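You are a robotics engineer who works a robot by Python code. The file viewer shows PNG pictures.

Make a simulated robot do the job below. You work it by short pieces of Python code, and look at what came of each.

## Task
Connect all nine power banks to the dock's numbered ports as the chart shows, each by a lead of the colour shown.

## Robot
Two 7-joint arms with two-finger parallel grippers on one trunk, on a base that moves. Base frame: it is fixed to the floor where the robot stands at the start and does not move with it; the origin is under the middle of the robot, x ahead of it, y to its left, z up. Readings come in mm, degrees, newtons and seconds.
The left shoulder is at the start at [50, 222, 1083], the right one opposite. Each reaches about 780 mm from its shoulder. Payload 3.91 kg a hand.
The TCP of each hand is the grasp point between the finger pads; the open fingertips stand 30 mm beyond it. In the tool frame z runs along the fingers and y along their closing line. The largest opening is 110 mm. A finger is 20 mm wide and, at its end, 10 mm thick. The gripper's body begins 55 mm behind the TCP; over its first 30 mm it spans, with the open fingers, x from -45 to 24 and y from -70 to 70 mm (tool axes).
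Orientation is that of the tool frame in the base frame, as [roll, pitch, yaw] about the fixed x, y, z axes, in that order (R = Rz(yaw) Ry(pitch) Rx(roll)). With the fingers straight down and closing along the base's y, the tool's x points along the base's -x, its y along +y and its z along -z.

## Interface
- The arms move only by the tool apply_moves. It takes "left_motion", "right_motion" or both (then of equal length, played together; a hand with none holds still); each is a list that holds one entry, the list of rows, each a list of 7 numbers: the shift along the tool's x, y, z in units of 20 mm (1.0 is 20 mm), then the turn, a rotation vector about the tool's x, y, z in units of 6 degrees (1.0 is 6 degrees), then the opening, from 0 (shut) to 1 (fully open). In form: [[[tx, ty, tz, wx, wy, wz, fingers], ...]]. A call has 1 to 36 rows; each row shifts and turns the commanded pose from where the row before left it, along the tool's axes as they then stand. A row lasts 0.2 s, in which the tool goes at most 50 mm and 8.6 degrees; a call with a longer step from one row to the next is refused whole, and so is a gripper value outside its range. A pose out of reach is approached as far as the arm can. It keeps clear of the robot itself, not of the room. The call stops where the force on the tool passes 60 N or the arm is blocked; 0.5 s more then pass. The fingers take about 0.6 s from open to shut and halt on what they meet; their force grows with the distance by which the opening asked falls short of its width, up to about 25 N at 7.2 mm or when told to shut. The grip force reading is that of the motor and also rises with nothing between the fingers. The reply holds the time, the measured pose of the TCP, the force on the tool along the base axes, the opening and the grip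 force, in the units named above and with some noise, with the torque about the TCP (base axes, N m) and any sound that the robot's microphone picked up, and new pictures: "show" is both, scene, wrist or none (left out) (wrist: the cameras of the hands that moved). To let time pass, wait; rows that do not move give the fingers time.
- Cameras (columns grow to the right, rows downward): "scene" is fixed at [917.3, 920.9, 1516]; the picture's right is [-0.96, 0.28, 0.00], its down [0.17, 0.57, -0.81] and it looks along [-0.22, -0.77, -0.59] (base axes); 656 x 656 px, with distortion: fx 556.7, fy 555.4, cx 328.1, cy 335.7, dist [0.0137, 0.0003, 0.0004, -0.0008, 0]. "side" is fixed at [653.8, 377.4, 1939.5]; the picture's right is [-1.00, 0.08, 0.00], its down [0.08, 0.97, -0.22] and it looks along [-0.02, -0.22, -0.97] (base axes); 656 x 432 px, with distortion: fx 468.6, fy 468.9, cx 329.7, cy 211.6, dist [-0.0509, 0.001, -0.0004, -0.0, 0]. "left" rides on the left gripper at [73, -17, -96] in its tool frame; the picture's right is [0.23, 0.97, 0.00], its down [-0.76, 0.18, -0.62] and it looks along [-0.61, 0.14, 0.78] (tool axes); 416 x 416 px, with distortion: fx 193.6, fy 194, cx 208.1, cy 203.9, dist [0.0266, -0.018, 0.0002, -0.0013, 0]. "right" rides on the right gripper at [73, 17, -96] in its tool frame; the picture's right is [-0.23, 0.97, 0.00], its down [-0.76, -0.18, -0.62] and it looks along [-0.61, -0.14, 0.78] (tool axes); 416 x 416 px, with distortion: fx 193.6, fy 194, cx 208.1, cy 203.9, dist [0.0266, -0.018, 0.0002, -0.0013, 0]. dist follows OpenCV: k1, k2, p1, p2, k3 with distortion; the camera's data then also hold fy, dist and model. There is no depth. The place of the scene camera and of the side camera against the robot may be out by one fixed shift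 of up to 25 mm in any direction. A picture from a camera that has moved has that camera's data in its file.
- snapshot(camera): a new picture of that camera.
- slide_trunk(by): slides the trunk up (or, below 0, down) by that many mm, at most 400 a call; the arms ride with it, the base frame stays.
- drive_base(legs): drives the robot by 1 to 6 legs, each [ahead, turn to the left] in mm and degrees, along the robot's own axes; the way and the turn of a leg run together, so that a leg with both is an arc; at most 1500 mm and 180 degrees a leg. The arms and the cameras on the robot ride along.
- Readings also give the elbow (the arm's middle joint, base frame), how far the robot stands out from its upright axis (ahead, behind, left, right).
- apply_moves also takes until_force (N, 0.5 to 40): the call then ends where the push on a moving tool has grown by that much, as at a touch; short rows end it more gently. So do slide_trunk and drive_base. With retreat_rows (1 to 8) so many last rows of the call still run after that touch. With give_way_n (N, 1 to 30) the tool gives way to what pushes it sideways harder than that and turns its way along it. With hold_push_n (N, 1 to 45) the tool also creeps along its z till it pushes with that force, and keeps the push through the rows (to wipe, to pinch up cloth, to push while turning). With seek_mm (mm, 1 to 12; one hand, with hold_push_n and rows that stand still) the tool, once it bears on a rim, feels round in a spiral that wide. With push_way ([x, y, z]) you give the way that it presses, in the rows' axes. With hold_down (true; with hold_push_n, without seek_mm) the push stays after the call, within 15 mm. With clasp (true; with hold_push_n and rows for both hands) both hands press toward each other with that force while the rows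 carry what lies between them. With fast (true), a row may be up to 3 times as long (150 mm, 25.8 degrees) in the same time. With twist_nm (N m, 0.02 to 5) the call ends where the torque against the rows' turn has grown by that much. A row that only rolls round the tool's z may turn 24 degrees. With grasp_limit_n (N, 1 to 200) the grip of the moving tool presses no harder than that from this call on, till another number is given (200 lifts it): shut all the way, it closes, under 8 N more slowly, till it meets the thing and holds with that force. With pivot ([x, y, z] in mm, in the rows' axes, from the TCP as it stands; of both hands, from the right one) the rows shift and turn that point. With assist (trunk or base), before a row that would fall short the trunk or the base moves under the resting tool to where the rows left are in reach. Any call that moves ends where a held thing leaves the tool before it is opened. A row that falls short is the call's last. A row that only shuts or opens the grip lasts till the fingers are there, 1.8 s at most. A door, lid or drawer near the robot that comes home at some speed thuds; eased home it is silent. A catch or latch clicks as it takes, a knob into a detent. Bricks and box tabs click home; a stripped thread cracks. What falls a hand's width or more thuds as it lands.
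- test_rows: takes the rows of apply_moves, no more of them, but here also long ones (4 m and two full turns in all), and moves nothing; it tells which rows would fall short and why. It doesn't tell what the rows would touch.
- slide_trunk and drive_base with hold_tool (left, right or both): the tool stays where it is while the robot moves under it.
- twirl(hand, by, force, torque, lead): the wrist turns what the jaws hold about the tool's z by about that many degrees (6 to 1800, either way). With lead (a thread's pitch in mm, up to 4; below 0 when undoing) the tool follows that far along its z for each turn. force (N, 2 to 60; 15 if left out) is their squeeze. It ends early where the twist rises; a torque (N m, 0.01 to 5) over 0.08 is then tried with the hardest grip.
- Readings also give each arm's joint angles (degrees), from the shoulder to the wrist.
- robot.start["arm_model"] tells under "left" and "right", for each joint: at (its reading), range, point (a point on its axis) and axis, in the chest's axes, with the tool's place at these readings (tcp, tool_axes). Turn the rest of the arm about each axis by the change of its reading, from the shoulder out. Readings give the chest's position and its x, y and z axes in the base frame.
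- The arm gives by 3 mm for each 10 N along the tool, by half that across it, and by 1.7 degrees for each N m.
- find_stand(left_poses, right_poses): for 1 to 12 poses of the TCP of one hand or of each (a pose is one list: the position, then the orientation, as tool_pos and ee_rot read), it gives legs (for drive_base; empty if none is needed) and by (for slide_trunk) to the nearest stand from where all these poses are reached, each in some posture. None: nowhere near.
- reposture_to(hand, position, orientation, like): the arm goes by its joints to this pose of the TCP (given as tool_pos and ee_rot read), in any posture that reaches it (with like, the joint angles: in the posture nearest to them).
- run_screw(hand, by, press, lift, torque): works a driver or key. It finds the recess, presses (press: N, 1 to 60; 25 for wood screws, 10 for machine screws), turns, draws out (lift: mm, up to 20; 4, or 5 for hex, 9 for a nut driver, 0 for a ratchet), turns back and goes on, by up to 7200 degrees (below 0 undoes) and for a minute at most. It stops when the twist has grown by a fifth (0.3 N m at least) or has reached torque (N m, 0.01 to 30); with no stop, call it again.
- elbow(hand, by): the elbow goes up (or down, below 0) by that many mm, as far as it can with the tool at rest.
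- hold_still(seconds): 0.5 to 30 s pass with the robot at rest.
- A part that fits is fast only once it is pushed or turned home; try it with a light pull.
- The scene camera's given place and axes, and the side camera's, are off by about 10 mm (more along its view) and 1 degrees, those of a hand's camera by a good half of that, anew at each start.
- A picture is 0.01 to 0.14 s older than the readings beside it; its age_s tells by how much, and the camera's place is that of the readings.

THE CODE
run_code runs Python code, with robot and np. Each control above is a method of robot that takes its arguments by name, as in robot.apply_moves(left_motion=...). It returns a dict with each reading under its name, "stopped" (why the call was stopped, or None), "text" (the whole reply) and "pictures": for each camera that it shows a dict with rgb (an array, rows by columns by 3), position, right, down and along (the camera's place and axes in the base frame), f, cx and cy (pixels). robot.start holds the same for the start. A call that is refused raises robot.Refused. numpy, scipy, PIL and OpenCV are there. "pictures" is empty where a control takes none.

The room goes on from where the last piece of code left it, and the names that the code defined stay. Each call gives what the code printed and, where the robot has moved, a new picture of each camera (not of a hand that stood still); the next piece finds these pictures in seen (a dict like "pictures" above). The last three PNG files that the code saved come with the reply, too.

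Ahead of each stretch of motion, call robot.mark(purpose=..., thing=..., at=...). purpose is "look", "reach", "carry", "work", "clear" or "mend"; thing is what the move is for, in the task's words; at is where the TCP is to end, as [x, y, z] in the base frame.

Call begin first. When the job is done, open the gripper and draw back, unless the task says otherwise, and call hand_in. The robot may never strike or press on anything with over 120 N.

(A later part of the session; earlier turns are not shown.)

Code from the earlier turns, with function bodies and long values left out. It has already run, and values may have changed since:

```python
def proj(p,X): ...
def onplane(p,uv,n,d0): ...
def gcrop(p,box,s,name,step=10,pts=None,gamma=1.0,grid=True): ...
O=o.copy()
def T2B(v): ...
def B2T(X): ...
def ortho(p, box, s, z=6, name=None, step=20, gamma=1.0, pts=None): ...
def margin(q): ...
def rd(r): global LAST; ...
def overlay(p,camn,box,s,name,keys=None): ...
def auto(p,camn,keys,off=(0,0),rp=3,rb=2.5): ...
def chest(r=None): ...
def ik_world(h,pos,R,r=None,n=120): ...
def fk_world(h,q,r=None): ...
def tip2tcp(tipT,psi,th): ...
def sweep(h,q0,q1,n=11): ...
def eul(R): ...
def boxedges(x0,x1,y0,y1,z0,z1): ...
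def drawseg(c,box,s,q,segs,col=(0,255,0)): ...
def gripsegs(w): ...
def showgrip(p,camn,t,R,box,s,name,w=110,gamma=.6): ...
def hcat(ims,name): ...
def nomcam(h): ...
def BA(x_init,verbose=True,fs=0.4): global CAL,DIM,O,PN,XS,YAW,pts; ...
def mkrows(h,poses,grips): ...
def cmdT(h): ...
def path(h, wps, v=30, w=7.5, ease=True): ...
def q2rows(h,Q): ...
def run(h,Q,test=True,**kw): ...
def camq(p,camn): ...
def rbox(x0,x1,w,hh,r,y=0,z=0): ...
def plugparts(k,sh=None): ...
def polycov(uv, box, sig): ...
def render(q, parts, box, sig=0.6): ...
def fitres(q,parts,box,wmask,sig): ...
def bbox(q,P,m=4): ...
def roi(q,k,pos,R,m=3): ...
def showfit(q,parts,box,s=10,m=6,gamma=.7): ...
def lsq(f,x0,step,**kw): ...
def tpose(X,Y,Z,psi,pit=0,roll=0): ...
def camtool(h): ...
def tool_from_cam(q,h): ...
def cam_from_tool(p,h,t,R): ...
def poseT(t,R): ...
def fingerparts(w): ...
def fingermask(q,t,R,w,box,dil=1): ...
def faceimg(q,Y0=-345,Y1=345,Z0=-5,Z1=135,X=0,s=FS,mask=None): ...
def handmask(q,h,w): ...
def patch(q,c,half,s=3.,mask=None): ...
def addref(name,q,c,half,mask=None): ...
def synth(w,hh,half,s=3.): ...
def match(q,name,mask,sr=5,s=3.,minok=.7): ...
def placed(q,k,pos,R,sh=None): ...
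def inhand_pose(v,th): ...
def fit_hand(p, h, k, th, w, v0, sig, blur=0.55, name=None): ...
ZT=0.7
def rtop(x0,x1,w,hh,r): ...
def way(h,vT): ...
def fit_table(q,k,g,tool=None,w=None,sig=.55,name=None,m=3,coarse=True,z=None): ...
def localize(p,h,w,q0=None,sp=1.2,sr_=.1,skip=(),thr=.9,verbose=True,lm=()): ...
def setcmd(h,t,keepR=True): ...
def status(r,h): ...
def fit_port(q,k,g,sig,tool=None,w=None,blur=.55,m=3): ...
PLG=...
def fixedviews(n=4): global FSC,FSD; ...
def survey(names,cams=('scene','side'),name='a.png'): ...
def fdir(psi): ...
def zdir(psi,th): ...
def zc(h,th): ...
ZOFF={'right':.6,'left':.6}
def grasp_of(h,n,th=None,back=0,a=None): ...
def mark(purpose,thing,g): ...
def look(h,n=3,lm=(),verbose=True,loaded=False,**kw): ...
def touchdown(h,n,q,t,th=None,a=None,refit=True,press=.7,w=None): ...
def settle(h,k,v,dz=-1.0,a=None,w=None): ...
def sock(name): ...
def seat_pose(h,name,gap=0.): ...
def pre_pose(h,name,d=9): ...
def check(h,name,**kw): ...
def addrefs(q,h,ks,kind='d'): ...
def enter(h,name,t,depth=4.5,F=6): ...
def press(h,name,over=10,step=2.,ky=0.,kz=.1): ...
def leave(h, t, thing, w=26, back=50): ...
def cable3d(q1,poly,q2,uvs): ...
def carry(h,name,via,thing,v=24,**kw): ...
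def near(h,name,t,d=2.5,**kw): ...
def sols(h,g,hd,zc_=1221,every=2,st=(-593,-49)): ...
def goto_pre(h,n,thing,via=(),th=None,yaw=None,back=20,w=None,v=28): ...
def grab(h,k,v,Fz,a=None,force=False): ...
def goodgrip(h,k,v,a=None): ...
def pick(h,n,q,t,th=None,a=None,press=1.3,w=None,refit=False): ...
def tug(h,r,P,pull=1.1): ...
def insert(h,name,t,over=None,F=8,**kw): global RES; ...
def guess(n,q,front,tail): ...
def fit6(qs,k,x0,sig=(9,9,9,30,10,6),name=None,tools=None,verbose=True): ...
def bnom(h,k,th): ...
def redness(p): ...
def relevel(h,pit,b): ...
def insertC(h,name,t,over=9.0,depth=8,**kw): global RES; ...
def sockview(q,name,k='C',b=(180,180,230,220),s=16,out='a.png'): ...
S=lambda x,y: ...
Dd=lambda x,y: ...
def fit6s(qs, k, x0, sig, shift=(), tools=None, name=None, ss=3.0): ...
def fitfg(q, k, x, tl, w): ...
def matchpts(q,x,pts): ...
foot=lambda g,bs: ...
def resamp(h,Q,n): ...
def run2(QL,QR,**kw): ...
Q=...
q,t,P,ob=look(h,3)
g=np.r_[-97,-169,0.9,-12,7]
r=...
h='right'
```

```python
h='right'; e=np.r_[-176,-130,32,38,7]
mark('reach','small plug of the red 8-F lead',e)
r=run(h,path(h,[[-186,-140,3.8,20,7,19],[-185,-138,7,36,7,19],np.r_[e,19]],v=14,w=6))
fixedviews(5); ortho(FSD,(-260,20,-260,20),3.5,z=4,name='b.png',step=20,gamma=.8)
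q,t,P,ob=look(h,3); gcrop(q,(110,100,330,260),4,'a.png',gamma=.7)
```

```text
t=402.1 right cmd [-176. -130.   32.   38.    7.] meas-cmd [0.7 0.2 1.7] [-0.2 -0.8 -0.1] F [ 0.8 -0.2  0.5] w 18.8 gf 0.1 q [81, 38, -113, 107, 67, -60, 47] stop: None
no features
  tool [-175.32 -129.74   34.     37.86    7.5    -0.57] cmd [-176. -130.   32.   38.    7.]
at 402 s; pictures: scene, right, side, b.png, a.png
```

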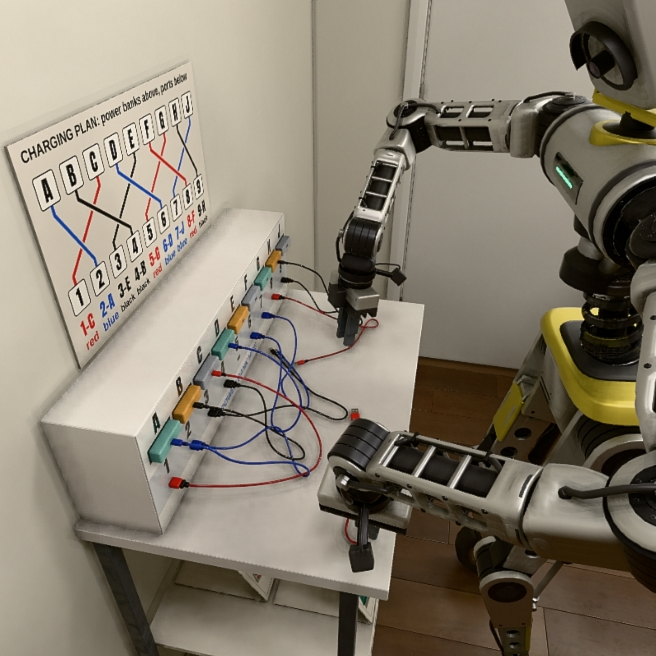

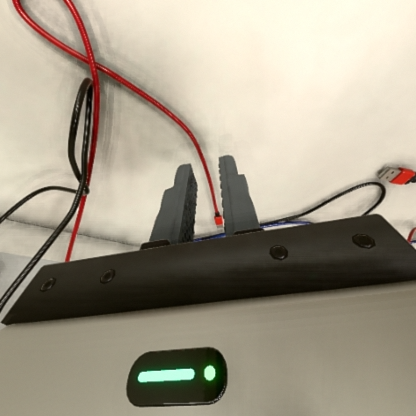

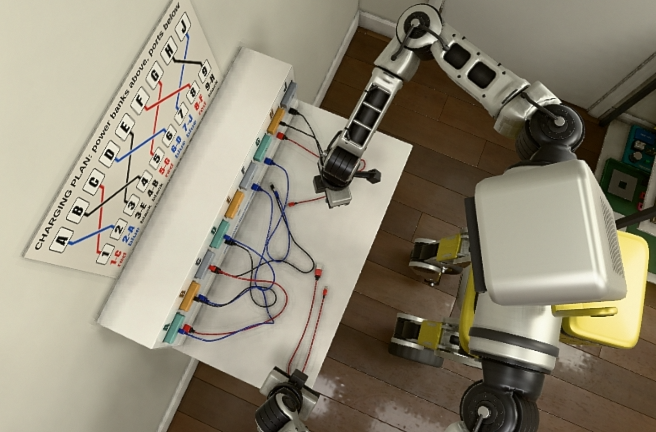

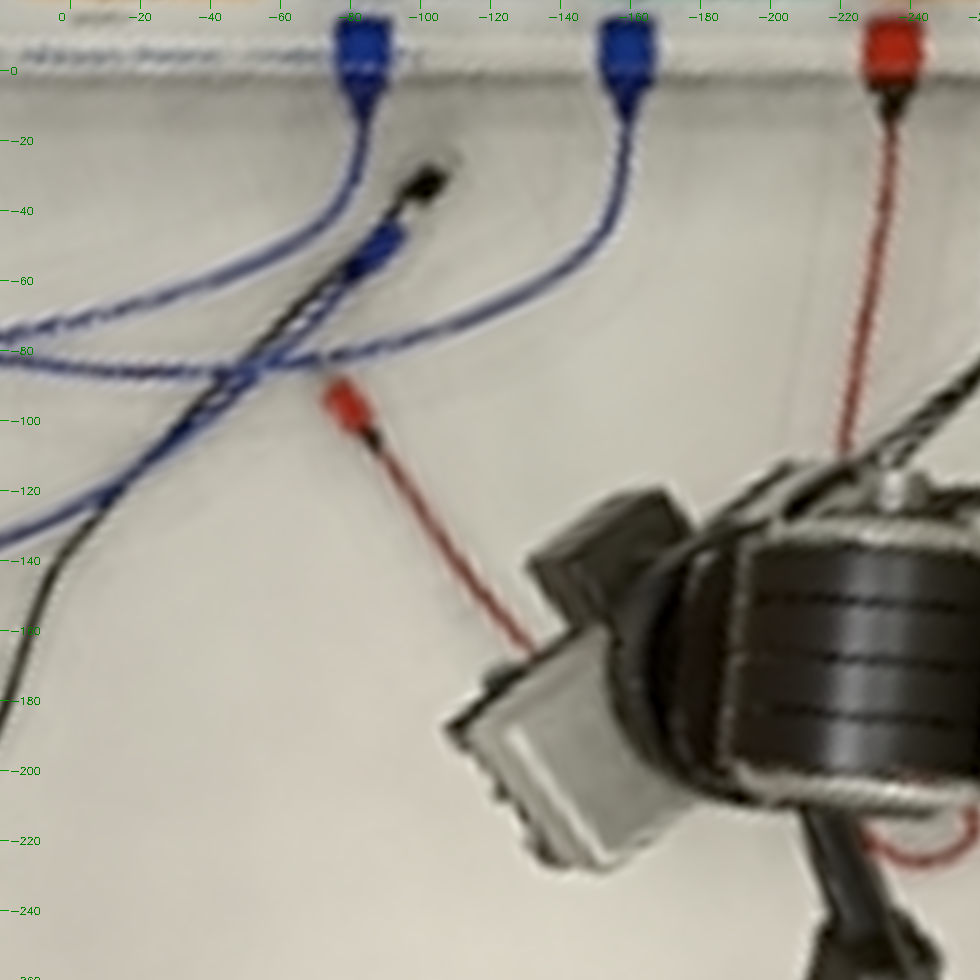

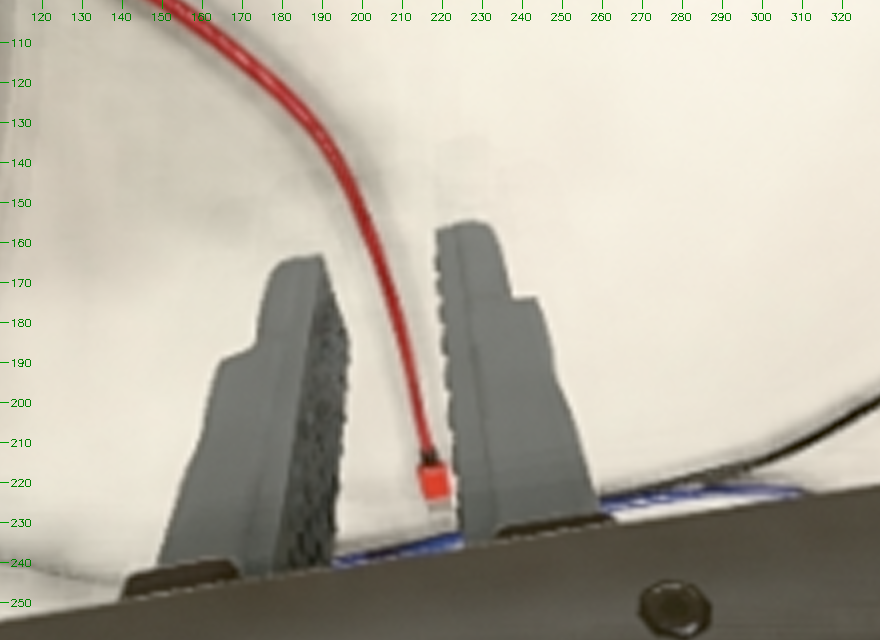

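```python
h='right'; n='R1C'
PLG[n]=np.array([-90,-76,36.]); survey([n],name='c.png')
g=grasp_of(h,n,back=20); mark('reach','small plug of the red 8-F lead',g)
r=run(h,np.vstack([Q:=path(h,[np.r_[g[:3]-fdir(g[3])*25+[0,0,8],g[3:],19],np.r_[g,19]],v=22),Q[-1]]))
q,t,P,ob=look(h,3,lm=[n])
x,im=fit_table(q,'C',PLG[n],t,LAST[h+'_grip_width'])[:2]; print(x,PLG[n])
gcrop(q,(150,100,270,220),7,'a.png',gamma=.7)
```

```text
R1C [-90.4 -75.7  35.7] rms 15
t=403.8 right cmd [-102.78  -84.6    22.37   35.67    7.  ] meas-cmd [-0.3  0.4  2.9] [ 0.1 -0.4 -0.2] F [ 0.7  0.2 -0.4] w 18.8 gf 0.1 q [79, 25, -110, 84, 77, -59, 37] stop: None
 loc R1C(1.00 -0.1 0.0) | shift [ 0.86 -1.72  0.02] [-0.   -0.03 -0.01]
  tool [-101.85  -85.19   24.99   35.48    7.38   -0.18] cmd [-102.78  -84.6    22.37   35.67    7.  ]
[-90.41 -75.68  35.35] [-90.4  -75.72  35.67]
at 404 s; pictures: scene, right, side, c.png, a.png
```

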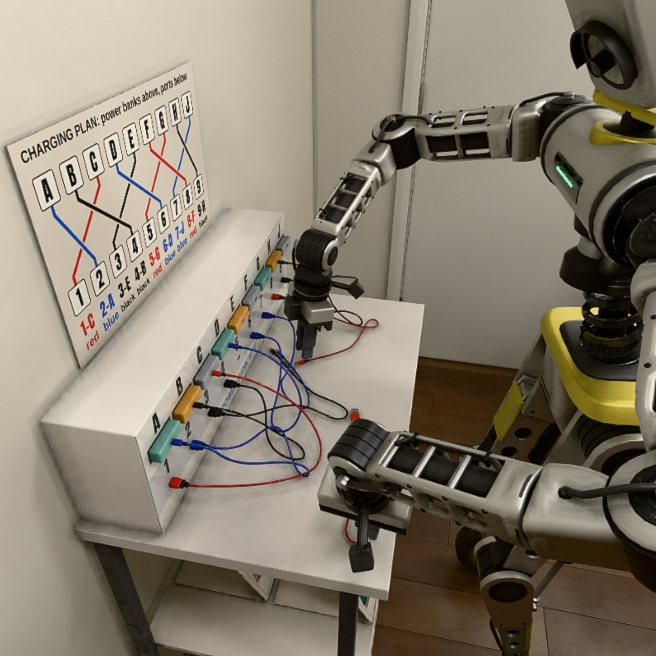

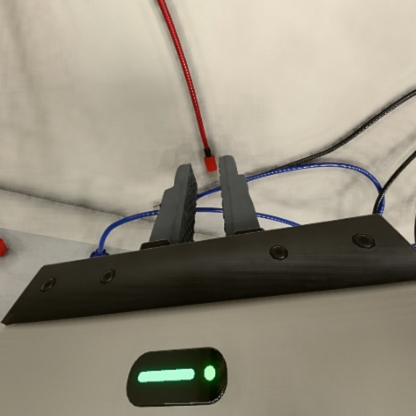

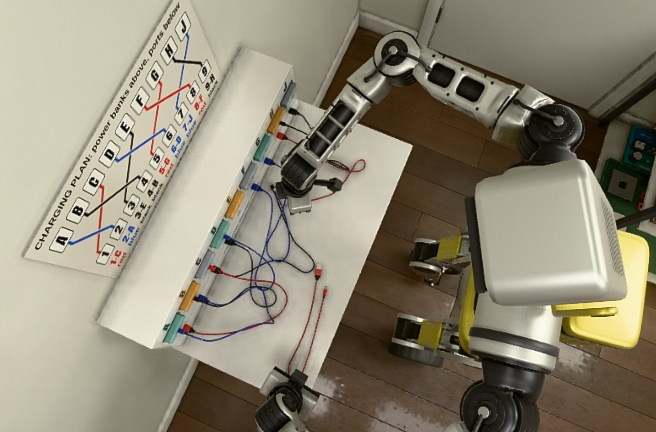

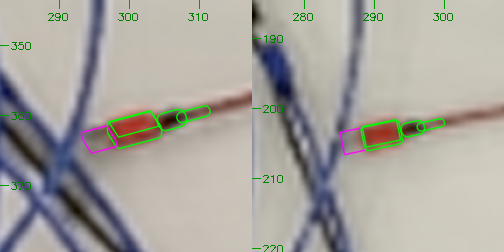

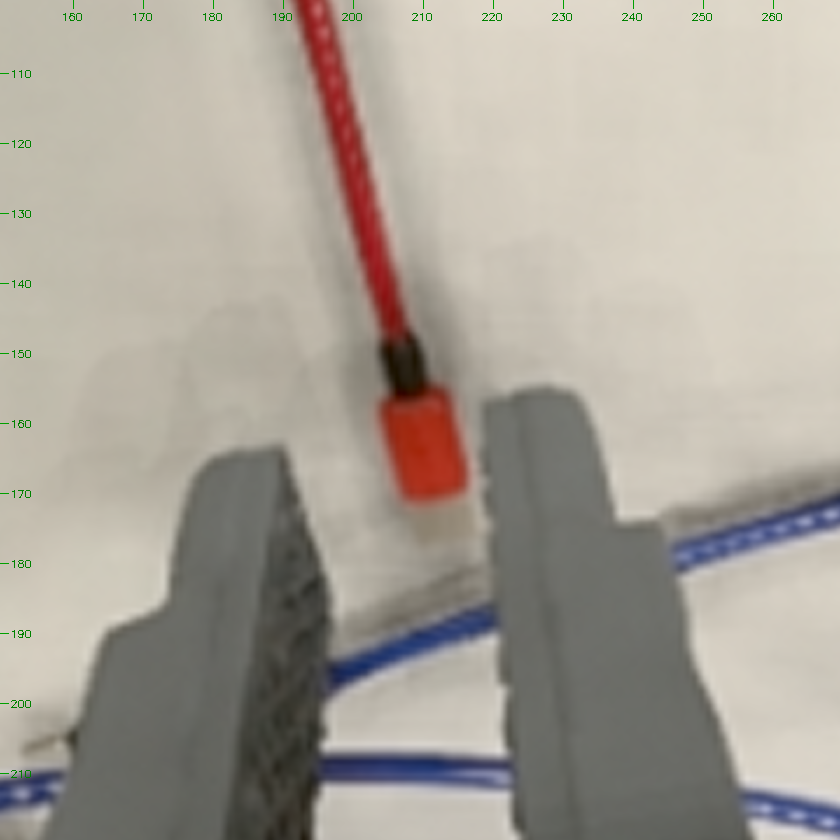

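```python
LIFT=0
ok=pick('right','R1C',q,t,a=12.8,press=1.1); print(ok)
```

```text
t=405.3 right cmd [-101.03  -82.85    1.42   35.67    7.  ] meas-cmd [-0.4  0.7  1.7] [-0.2  0.1 -0.1] F [-2.6 -1.2  5. ] w 18.8 gf 0.1 q [76, 23, -110, 80, 77, -58, 35] stop: None
  in hand [12.3   0.17  0.38  0.   -0.75] Fz 5.0
t=406.2 right cmd [-101.03  -82.85    2.62   35.67    7.  ] meas-cmd [-0.2  0.8  0.5] [-0.2  0.1 -0.1] F [ 0.1 -0.4  2.7] w 8.4 gf 25.1 q [76, 23, -110, 80, 76, -58, 36] stop: None
  held [12.2  -0.26  0.38  0.   -0.01]
True
at 406 s; pictures: scene, right, side, b.png
```

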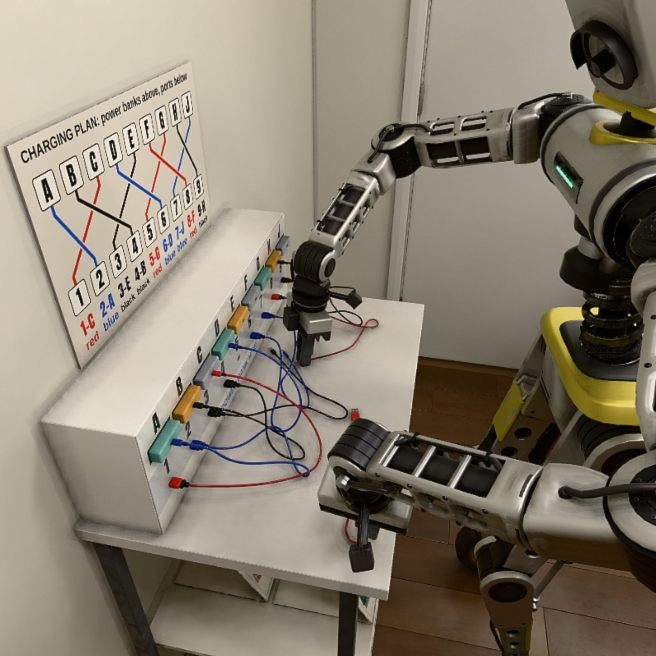

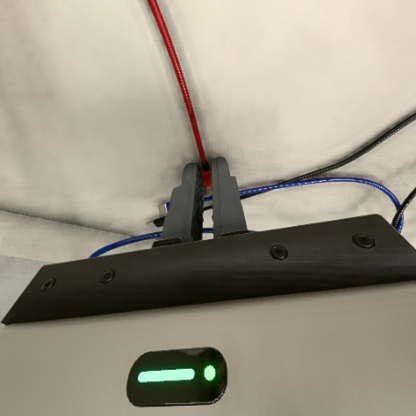

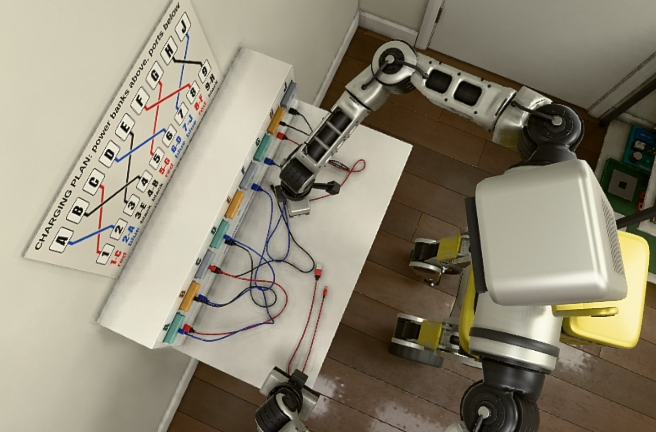

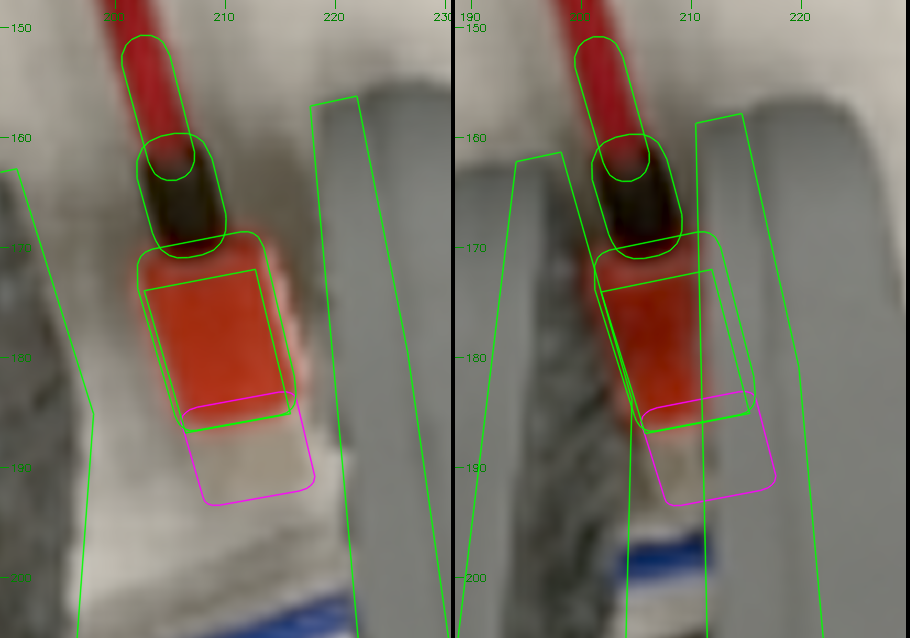

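```python
h='right'
print(pre_pose(h,'F'))
r=carry(h,'F',[[-122,-92,25,30,7],[-125,-88,85,14,7],[-85,-74,138,0,7]],'small plug of the red lead from port 8, to bank F')
q,t,P,ob=check(h,'F')
```

```text
[-44.7  -71.6  144.37   0.     7.  ]
t=408.7 right cmd [-44.7  -71.6  144.37  -0.     7.  ] meas-cmd [ 0.7  0.6 -2. ] [ 0.  -0.1  0.1] F [-0.1  0.  -0. ] w 8.4 gf 25.3 q [88, 21, -100, 75, 84, -76, 64] stop: None
 loc d4(0.98 -0.0 -0.0) d5(0.98 0.1 -0.1) d8(0.98 0.0 -0.1) t1(0.92 -0.0 -0.1) t2(0.91 0.0 -0.0) t3(0.94 0.1 -0.1) t4(0.96 -0.0 -0.1) p5(0.98 0.0 0.1) b5(0.99 -0.1 0.1) b7(0.99 0.0 0.1) d7(0.96 -0.3 0.1) | shift [ 1.11 -0.7   0.74] [ 0.09  0.04 -0.02]
  tool [-43.4  -71.61 143.67   0.09   7.1    0.09] cmd [-44.7  -71.6  144.37  -0.     7.  ]
  held was [12.2  -0.26  0.38  0.   -0.01] now [12.38 -0.45  0.38  0.   -0.21] [11.98 -0.42  0.32  2.96 -0.47]
  off [ 1.3  -0.01 -0.7   0.09  0.1 ]
at 409 s; pictures: scene, right, side, a.png
```

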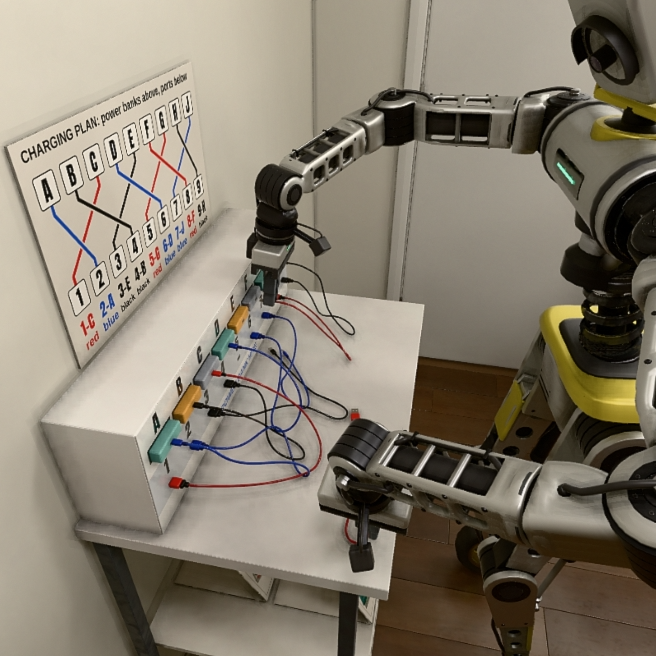

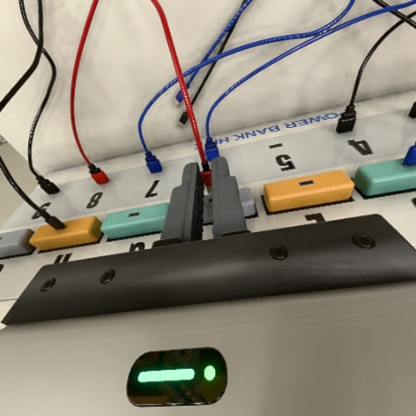

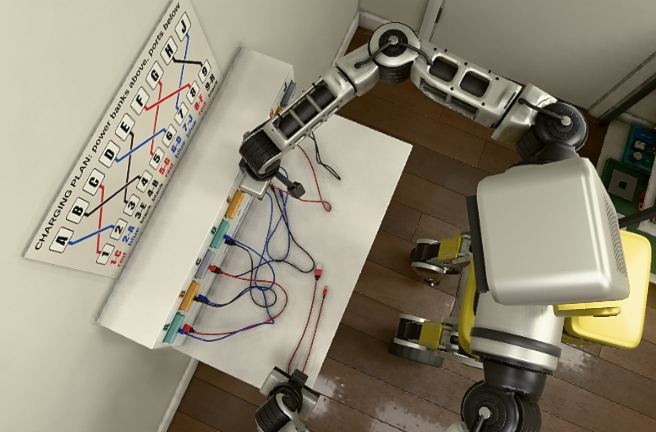

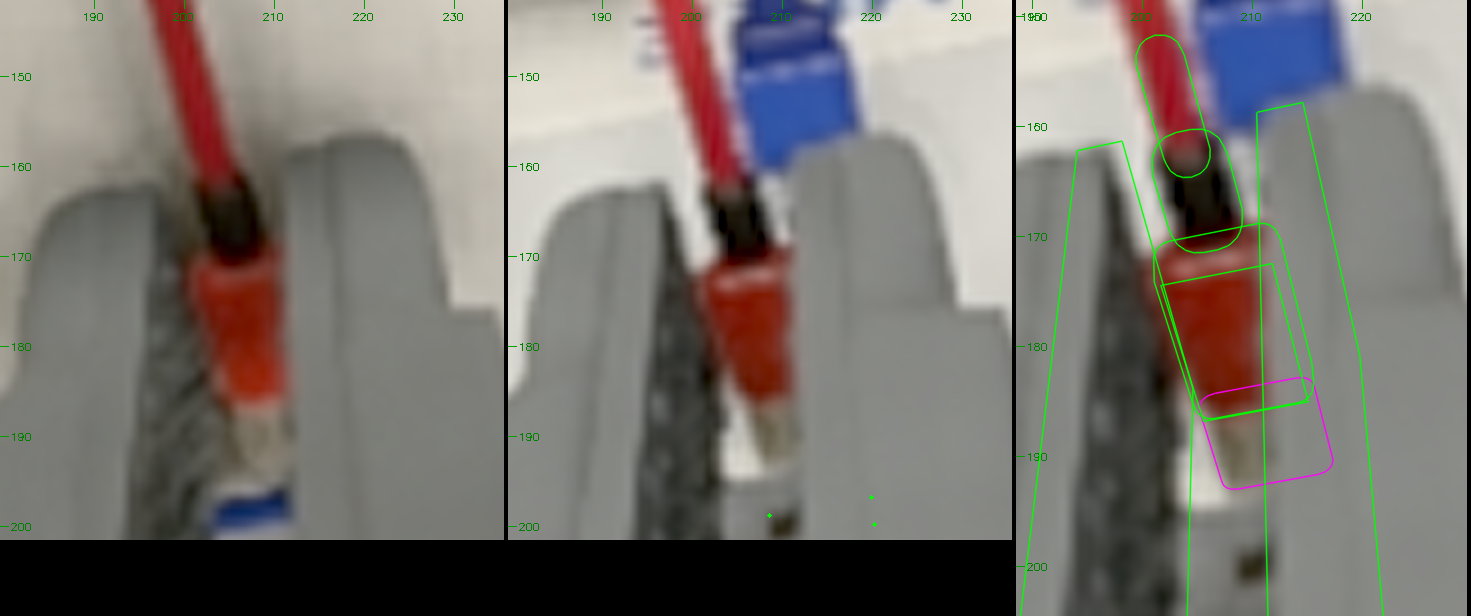

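```python
ok=insertC('right','F',t); print(ok); q,t,P,r=RES
```

```text
t=409.8 right cmd [-38.2  -71.6  144.37  -0.09   6.9 ] meas-cmd [-2.5  1.3  1.2] [ 0.  -0.2  0.2] F [-0.2 -0.2 -0.4] w 8.4 gf 24.7 q [88, 20, -100, 73, 84, -76, 63] stop: None
 loc d4(0.98 -0.0 -0.1) d5(0.98 0.1 -0.1) d8(0.98 0.0 -0.1) t1(0.90 -0.0 0.0) t3(0.93 -0.0 0.0) t4(0.96 -0.0 -0.1) p5(0.98 0.1 0.1) b5(0.99 -0.1 0.1) b7(0.99 0.0 0.1) d7(0.96 -0.3 0.1) | shift [ 1.88 -0.96 -0.22] [0.09 0.03 0.03]
  tool [-38.37 -71.59 144.76   0.12   7.08   0.1 ] cmd [-38.2  -71.6  144.37  -0.09   6.9 ]
  off [-0.18  0.01  0.39  0.12  0.08]
t=411.9 right cmd [-27.7  -71.6  144.37  -0.09   6.9 ] meas-cmd [-6.5 -0.2  0.9] [-0.1  0.5  0.1] F [-8.8 -2.2  1.1] w 8.4 gf 25.4 q [87, 19, -99, 70, 85, -77, 60] stop: None
  depth 2.7 tool [-32.99 -71.27 144.85   0.1    6.27  -0.09]
t=413.3 right cmd [-19.2  -71.6  144.37  -0.09   6.9 ] meas-cmd [-9.   1.6  1.1] [-0.3  1.3  0.3] F [-18.5  -2.8   2.2] w 8.4 gf 24.9 q [87, 18, -99, 67, 86, -77, 58] stop: None
  > heard: snap
  gap 0.19 tool [-28.39 -71.38 145.15   0.19   5.48  -0.24]
t=414.4 right cmd [-29.79 -71.6  144.08  -0.09   6.9 ] meas-cmd [0.3 0.7 0.7] [-0.  -0.4  0.1] F [ 1.3  0.2 -0.4] w 8.4 gf 24.8 q [87, 19, -99, 70, 84, -76, 60] stop: None
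  moved under pull -0.11 [-28.5  -71.34 144.71   0.09   7.12   0.08]
True
at 414 s; pictures: scene, right, side, a.png
```

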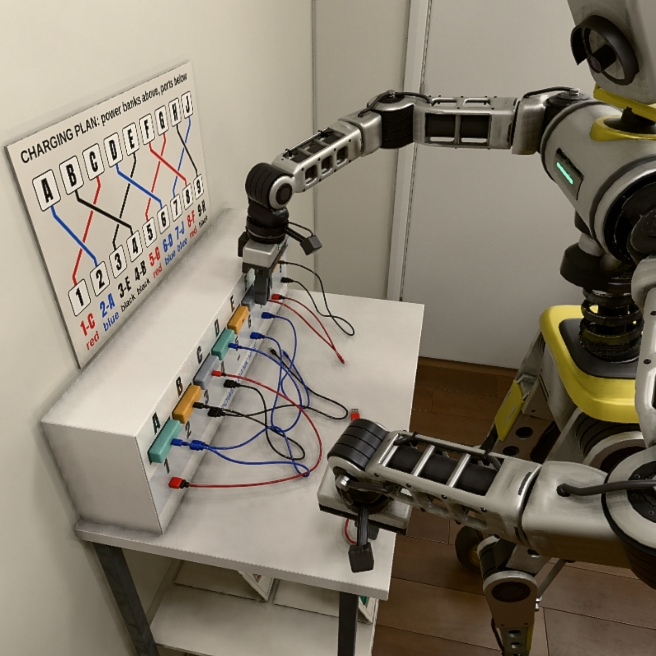

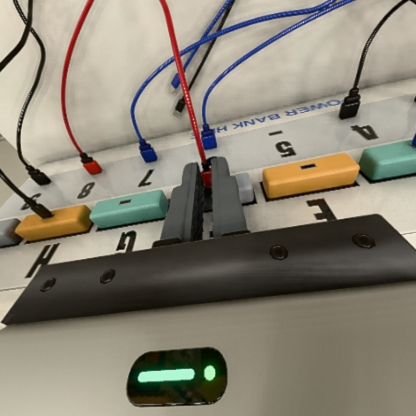

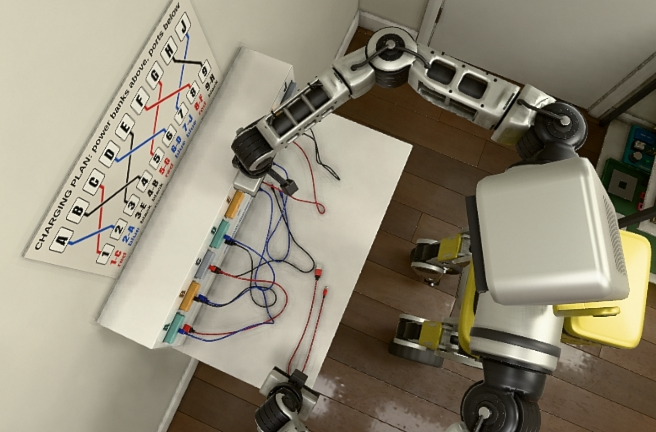

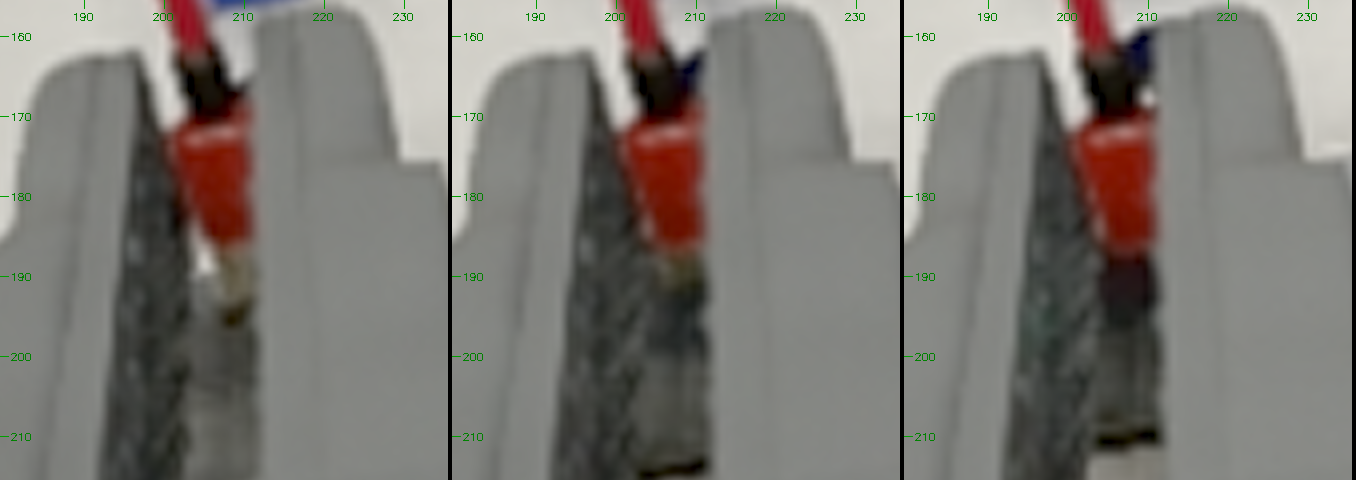

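```python
fixedviews(6)
ortho(FSD,(-290,0,-200,200),3.5,z=4,name='a.png',step=20,gamma=.8)
gcrop(FSC,(215,320,375,470),7,'b.png',gamma=.75)
qF,t,P,ob=look('right',4,verbose=False); gcrop(qF,(130,0,416,160),4.5,'c.png',gamma=.75)
```

```text
at 414 s; pictures: a.png, b.png, c.png
```

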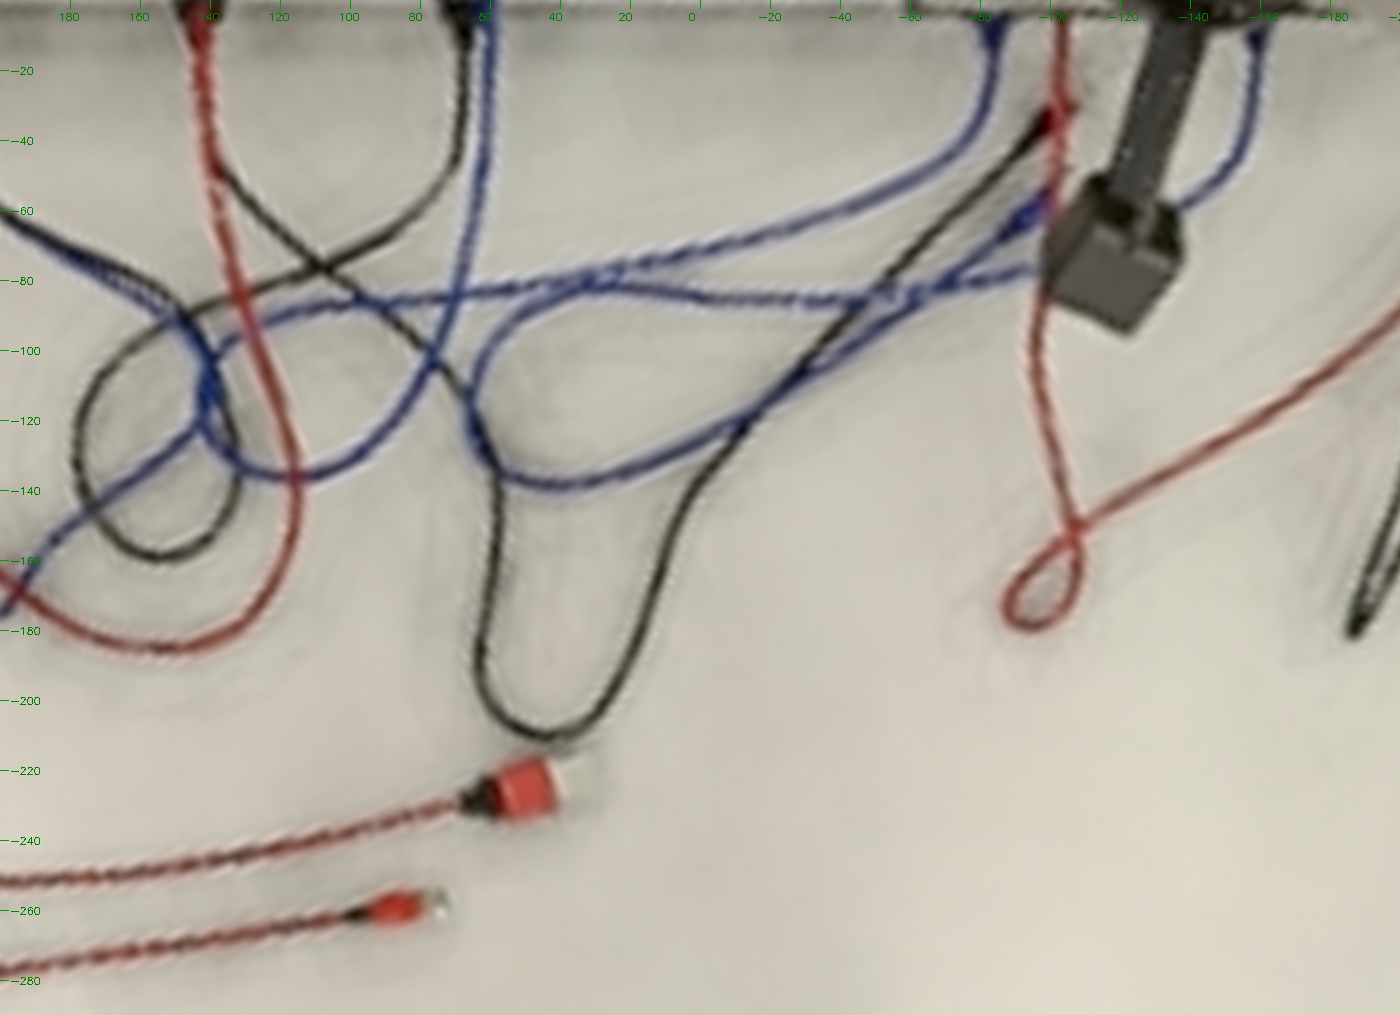

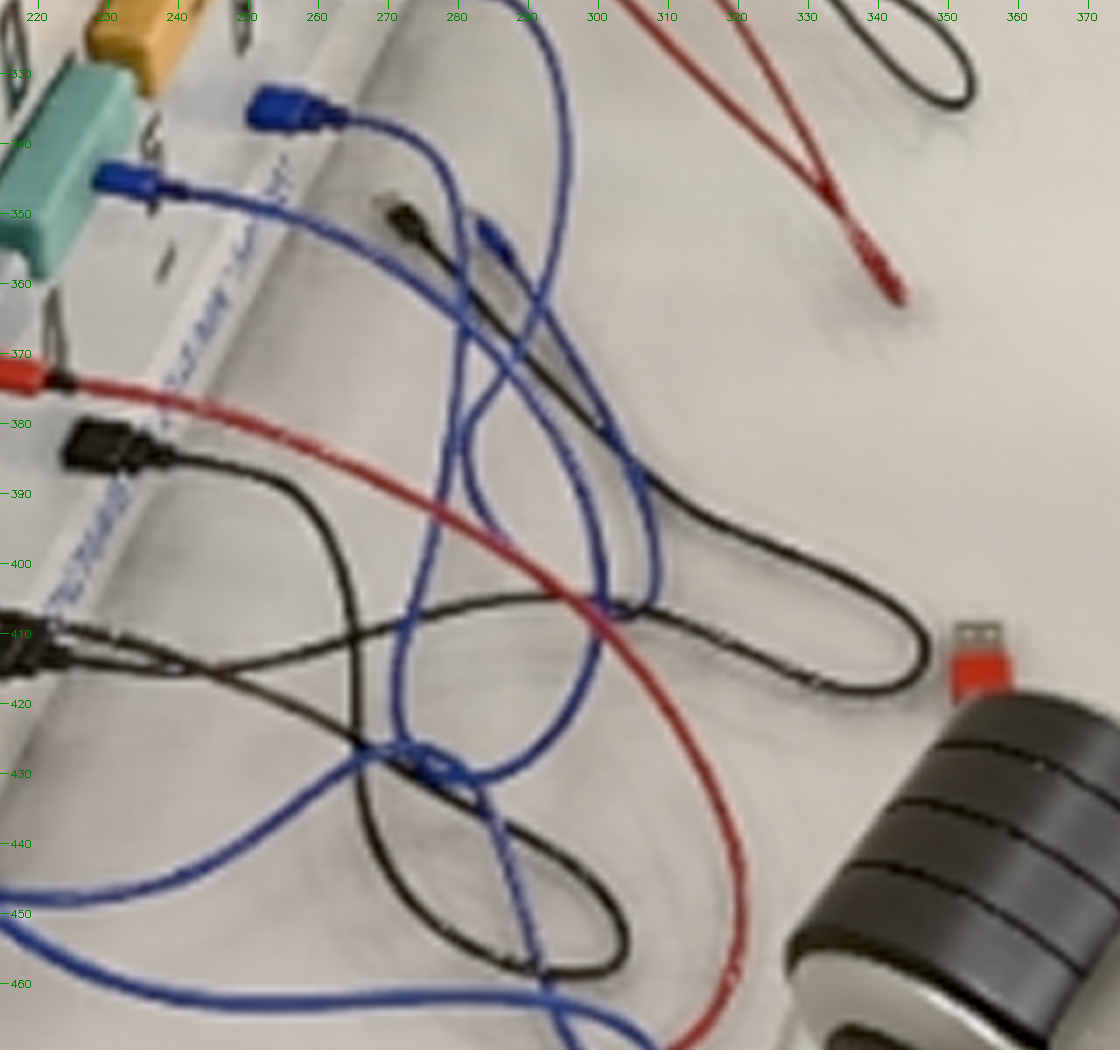

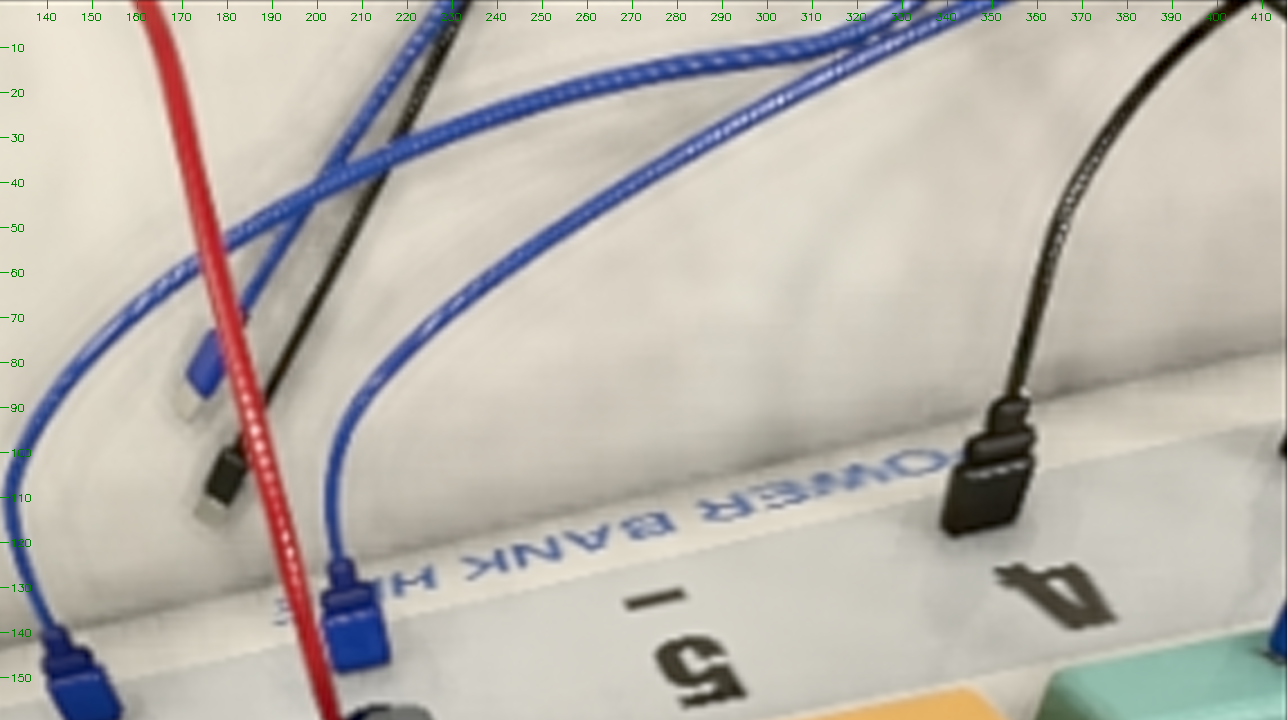

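```python
h='right'
w0=leave(h,t,'red 8-F lead',w=24,back=45)
g=np.r_[-128,-2,42,-60,10]
mark('reach','blue 7-J lead, to draw its small plug out',g)
QR=path(h,[w0,[-95,-50,185,-25,8,18],[-133,0,120,-56,10,14],np.r_[g,14]],v=24); QR=np.vstack([QR,QR[-1]])
QL=path('left',[[-290,365,22,-98,15,0]],v=8)
r=run2(QL,QR)
if r:
    q,t,P,ob=look(h,3); qH=q; gcrop(q,(60,0,360,250),3.6,'b.png',gamma=.75)
    fixedviews(4); ortho(FSD,(-340,20,-360,400),1.9,z=4,name='a.png',step=40,gamma=.8)
```

```text
t=415.0 right cmd [-29.79 -71.6  144.08  -0.09   6.9 ] meas-cmd [-1.5  1.2  0.8] [-0.  -0.4  0.1] F [0.7 0.2 0. ] w 24.3 gf 0.2 q [87, 19, -99, 70, 84, -76, 61] stop: None
t=418.6 left cmd [-290.  365.   22.  -98.   15.] meas-cmd [-3.  -2.   2.5] [0.5 0.4 0.3] F [0.7 0.1 0.1] w 2.6 gf 25.5 q [47, 74, -74, 94, 92, -65, -91] stop: None
t=418.6 right cmd [-128.   -2.   42.  -60.   10.] meas-cmd [-2.1  1.5 -0.4] [-0.3  0.1  0.2] F [ 0.6 -1.   0.5] w 14.9 gf 0.0 q [77, 4, -106, 69, 77, -78, 138] stop: None
 loc t2(0.94 -0.1 0.3) t3(0.95 0.1 0.0) t4(0.97 0.0 -0.1) | shift [ 1.68  0.33 -0.7 ] [0.03 0.02 0.  ]
  tool [-127.82   -1.29   41.26  -59.77   10.19   -0.27] cmd [-128.   -2.   42.  -60.   10.]
at 419 s; pictures: scene, right, left, side, b.png, a.png
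```

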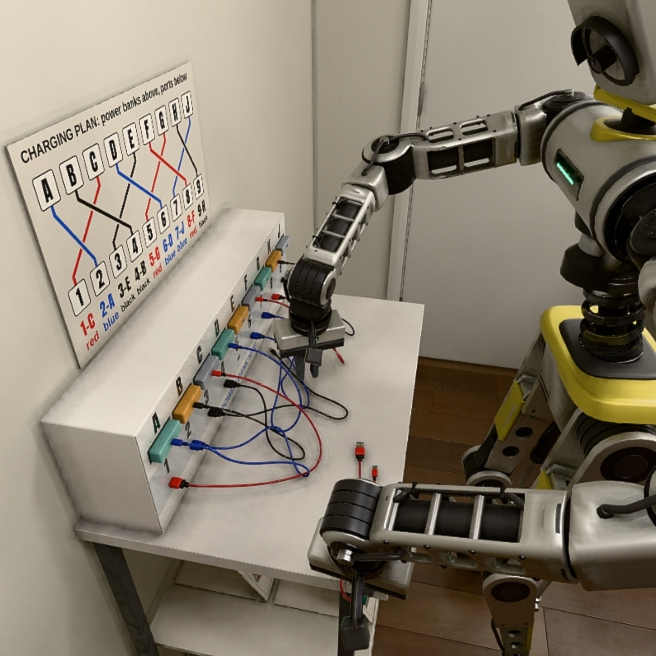

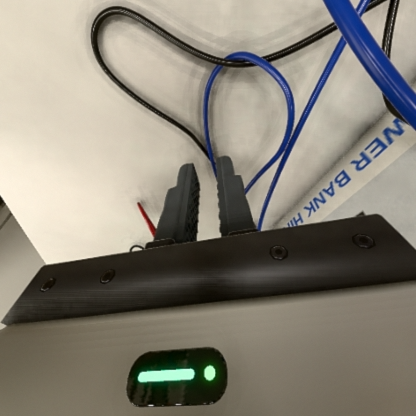

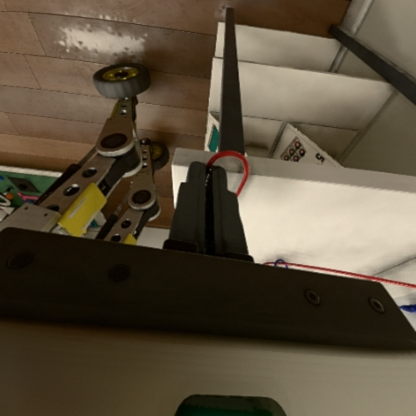

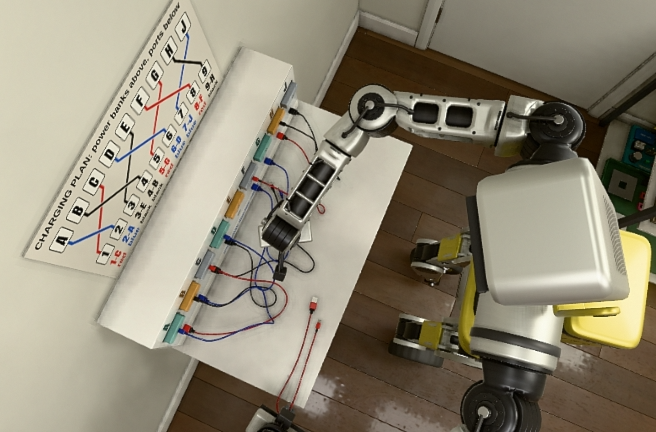

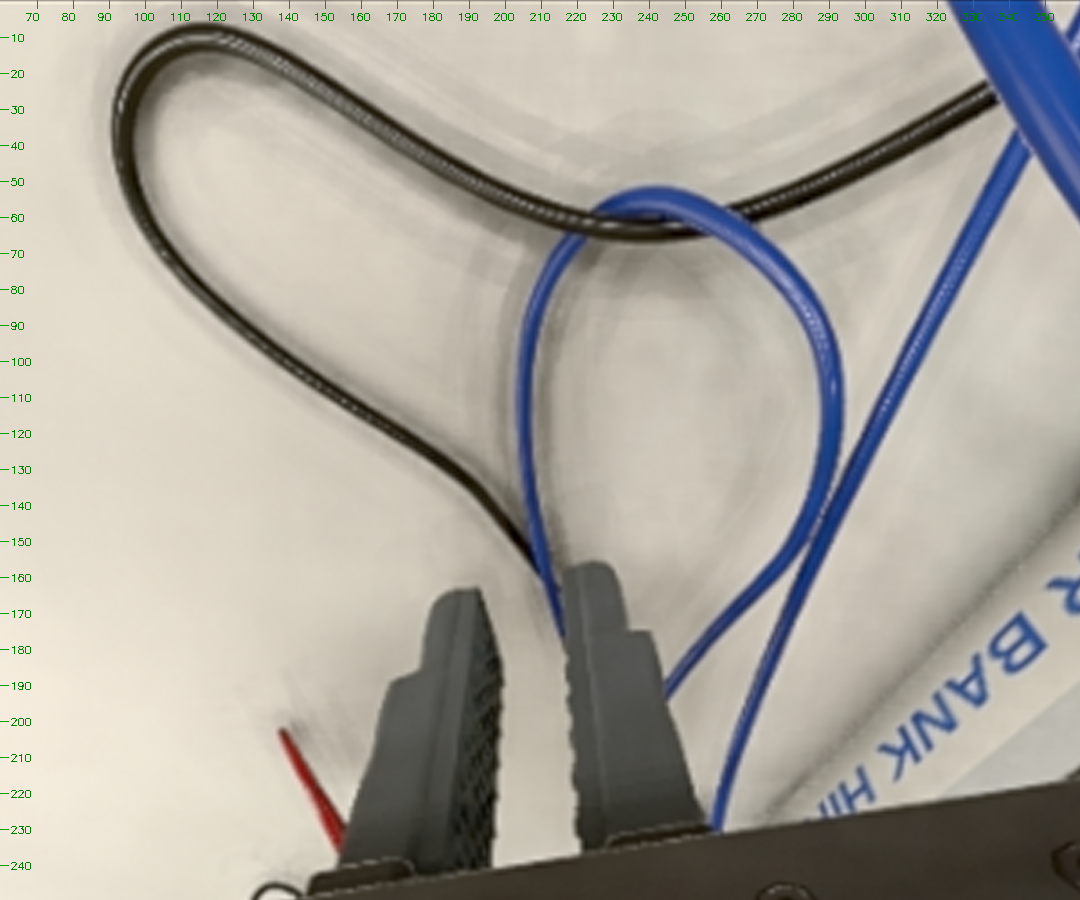

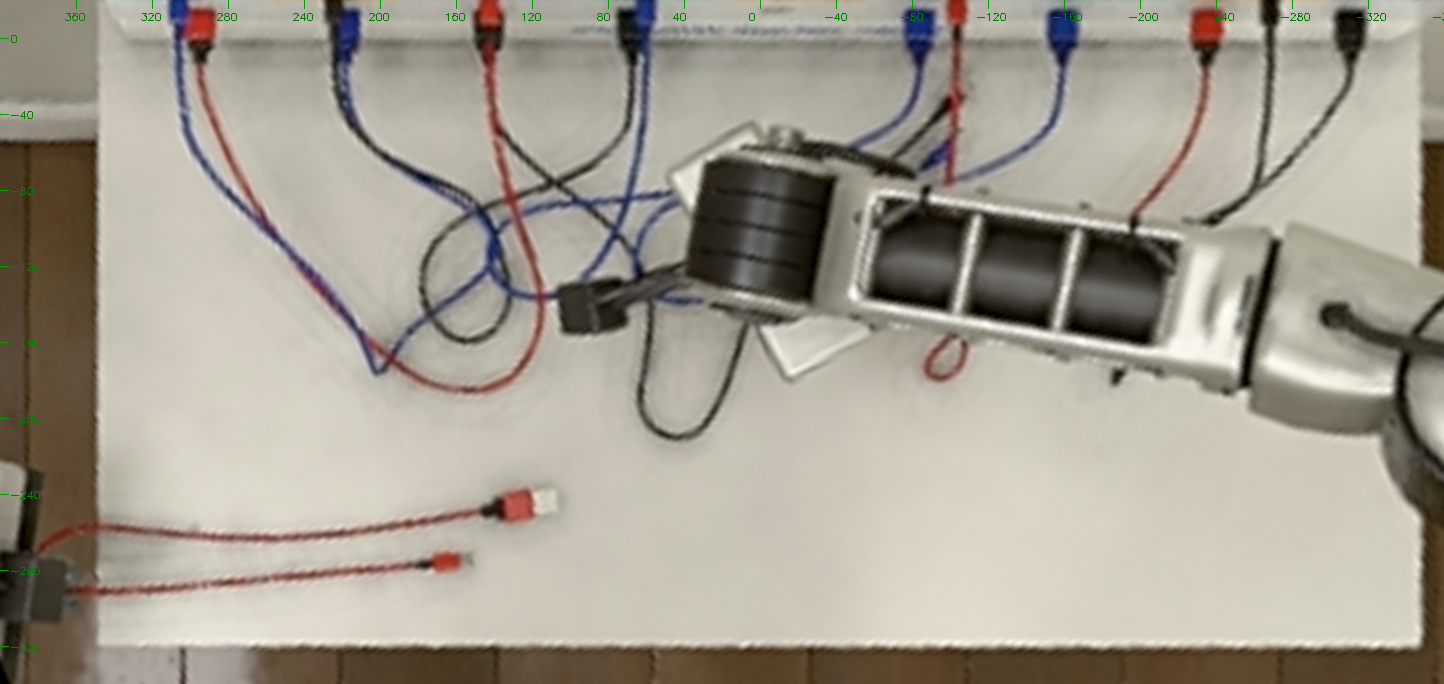

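```python
gcrop(qH,(170,90,260,200),9,'a.png',gamma=.7)
for nm,z,pp in (('blue',5,[(205,110),(205.5,125),(207,140),(209,152),(211,163),(214,175)]),('black',1.7,[(170,119),(188,132),(198,144),(207,155)])):
    print(nm,[B2T(onplane(qH,p_,[0,0,1],O[2]+z))[:2].round(1).tolist() for p_ in pp])
print(B2T(qH['position']))
```

```text
blue [[-136.8, 25.8], [-133.1, 15.0], [-128.2, 3.0], [-123.1, -7.6], [-117.7, -18.3], [-110.4, -31.2]]
black [[-160.4, 10.1], [-144.7, 3.7], [-133.9, -4.6], [-123.1, -13.2]]
[-158.33   84.27  152.34]
at 419 s; pictures: a.png
```

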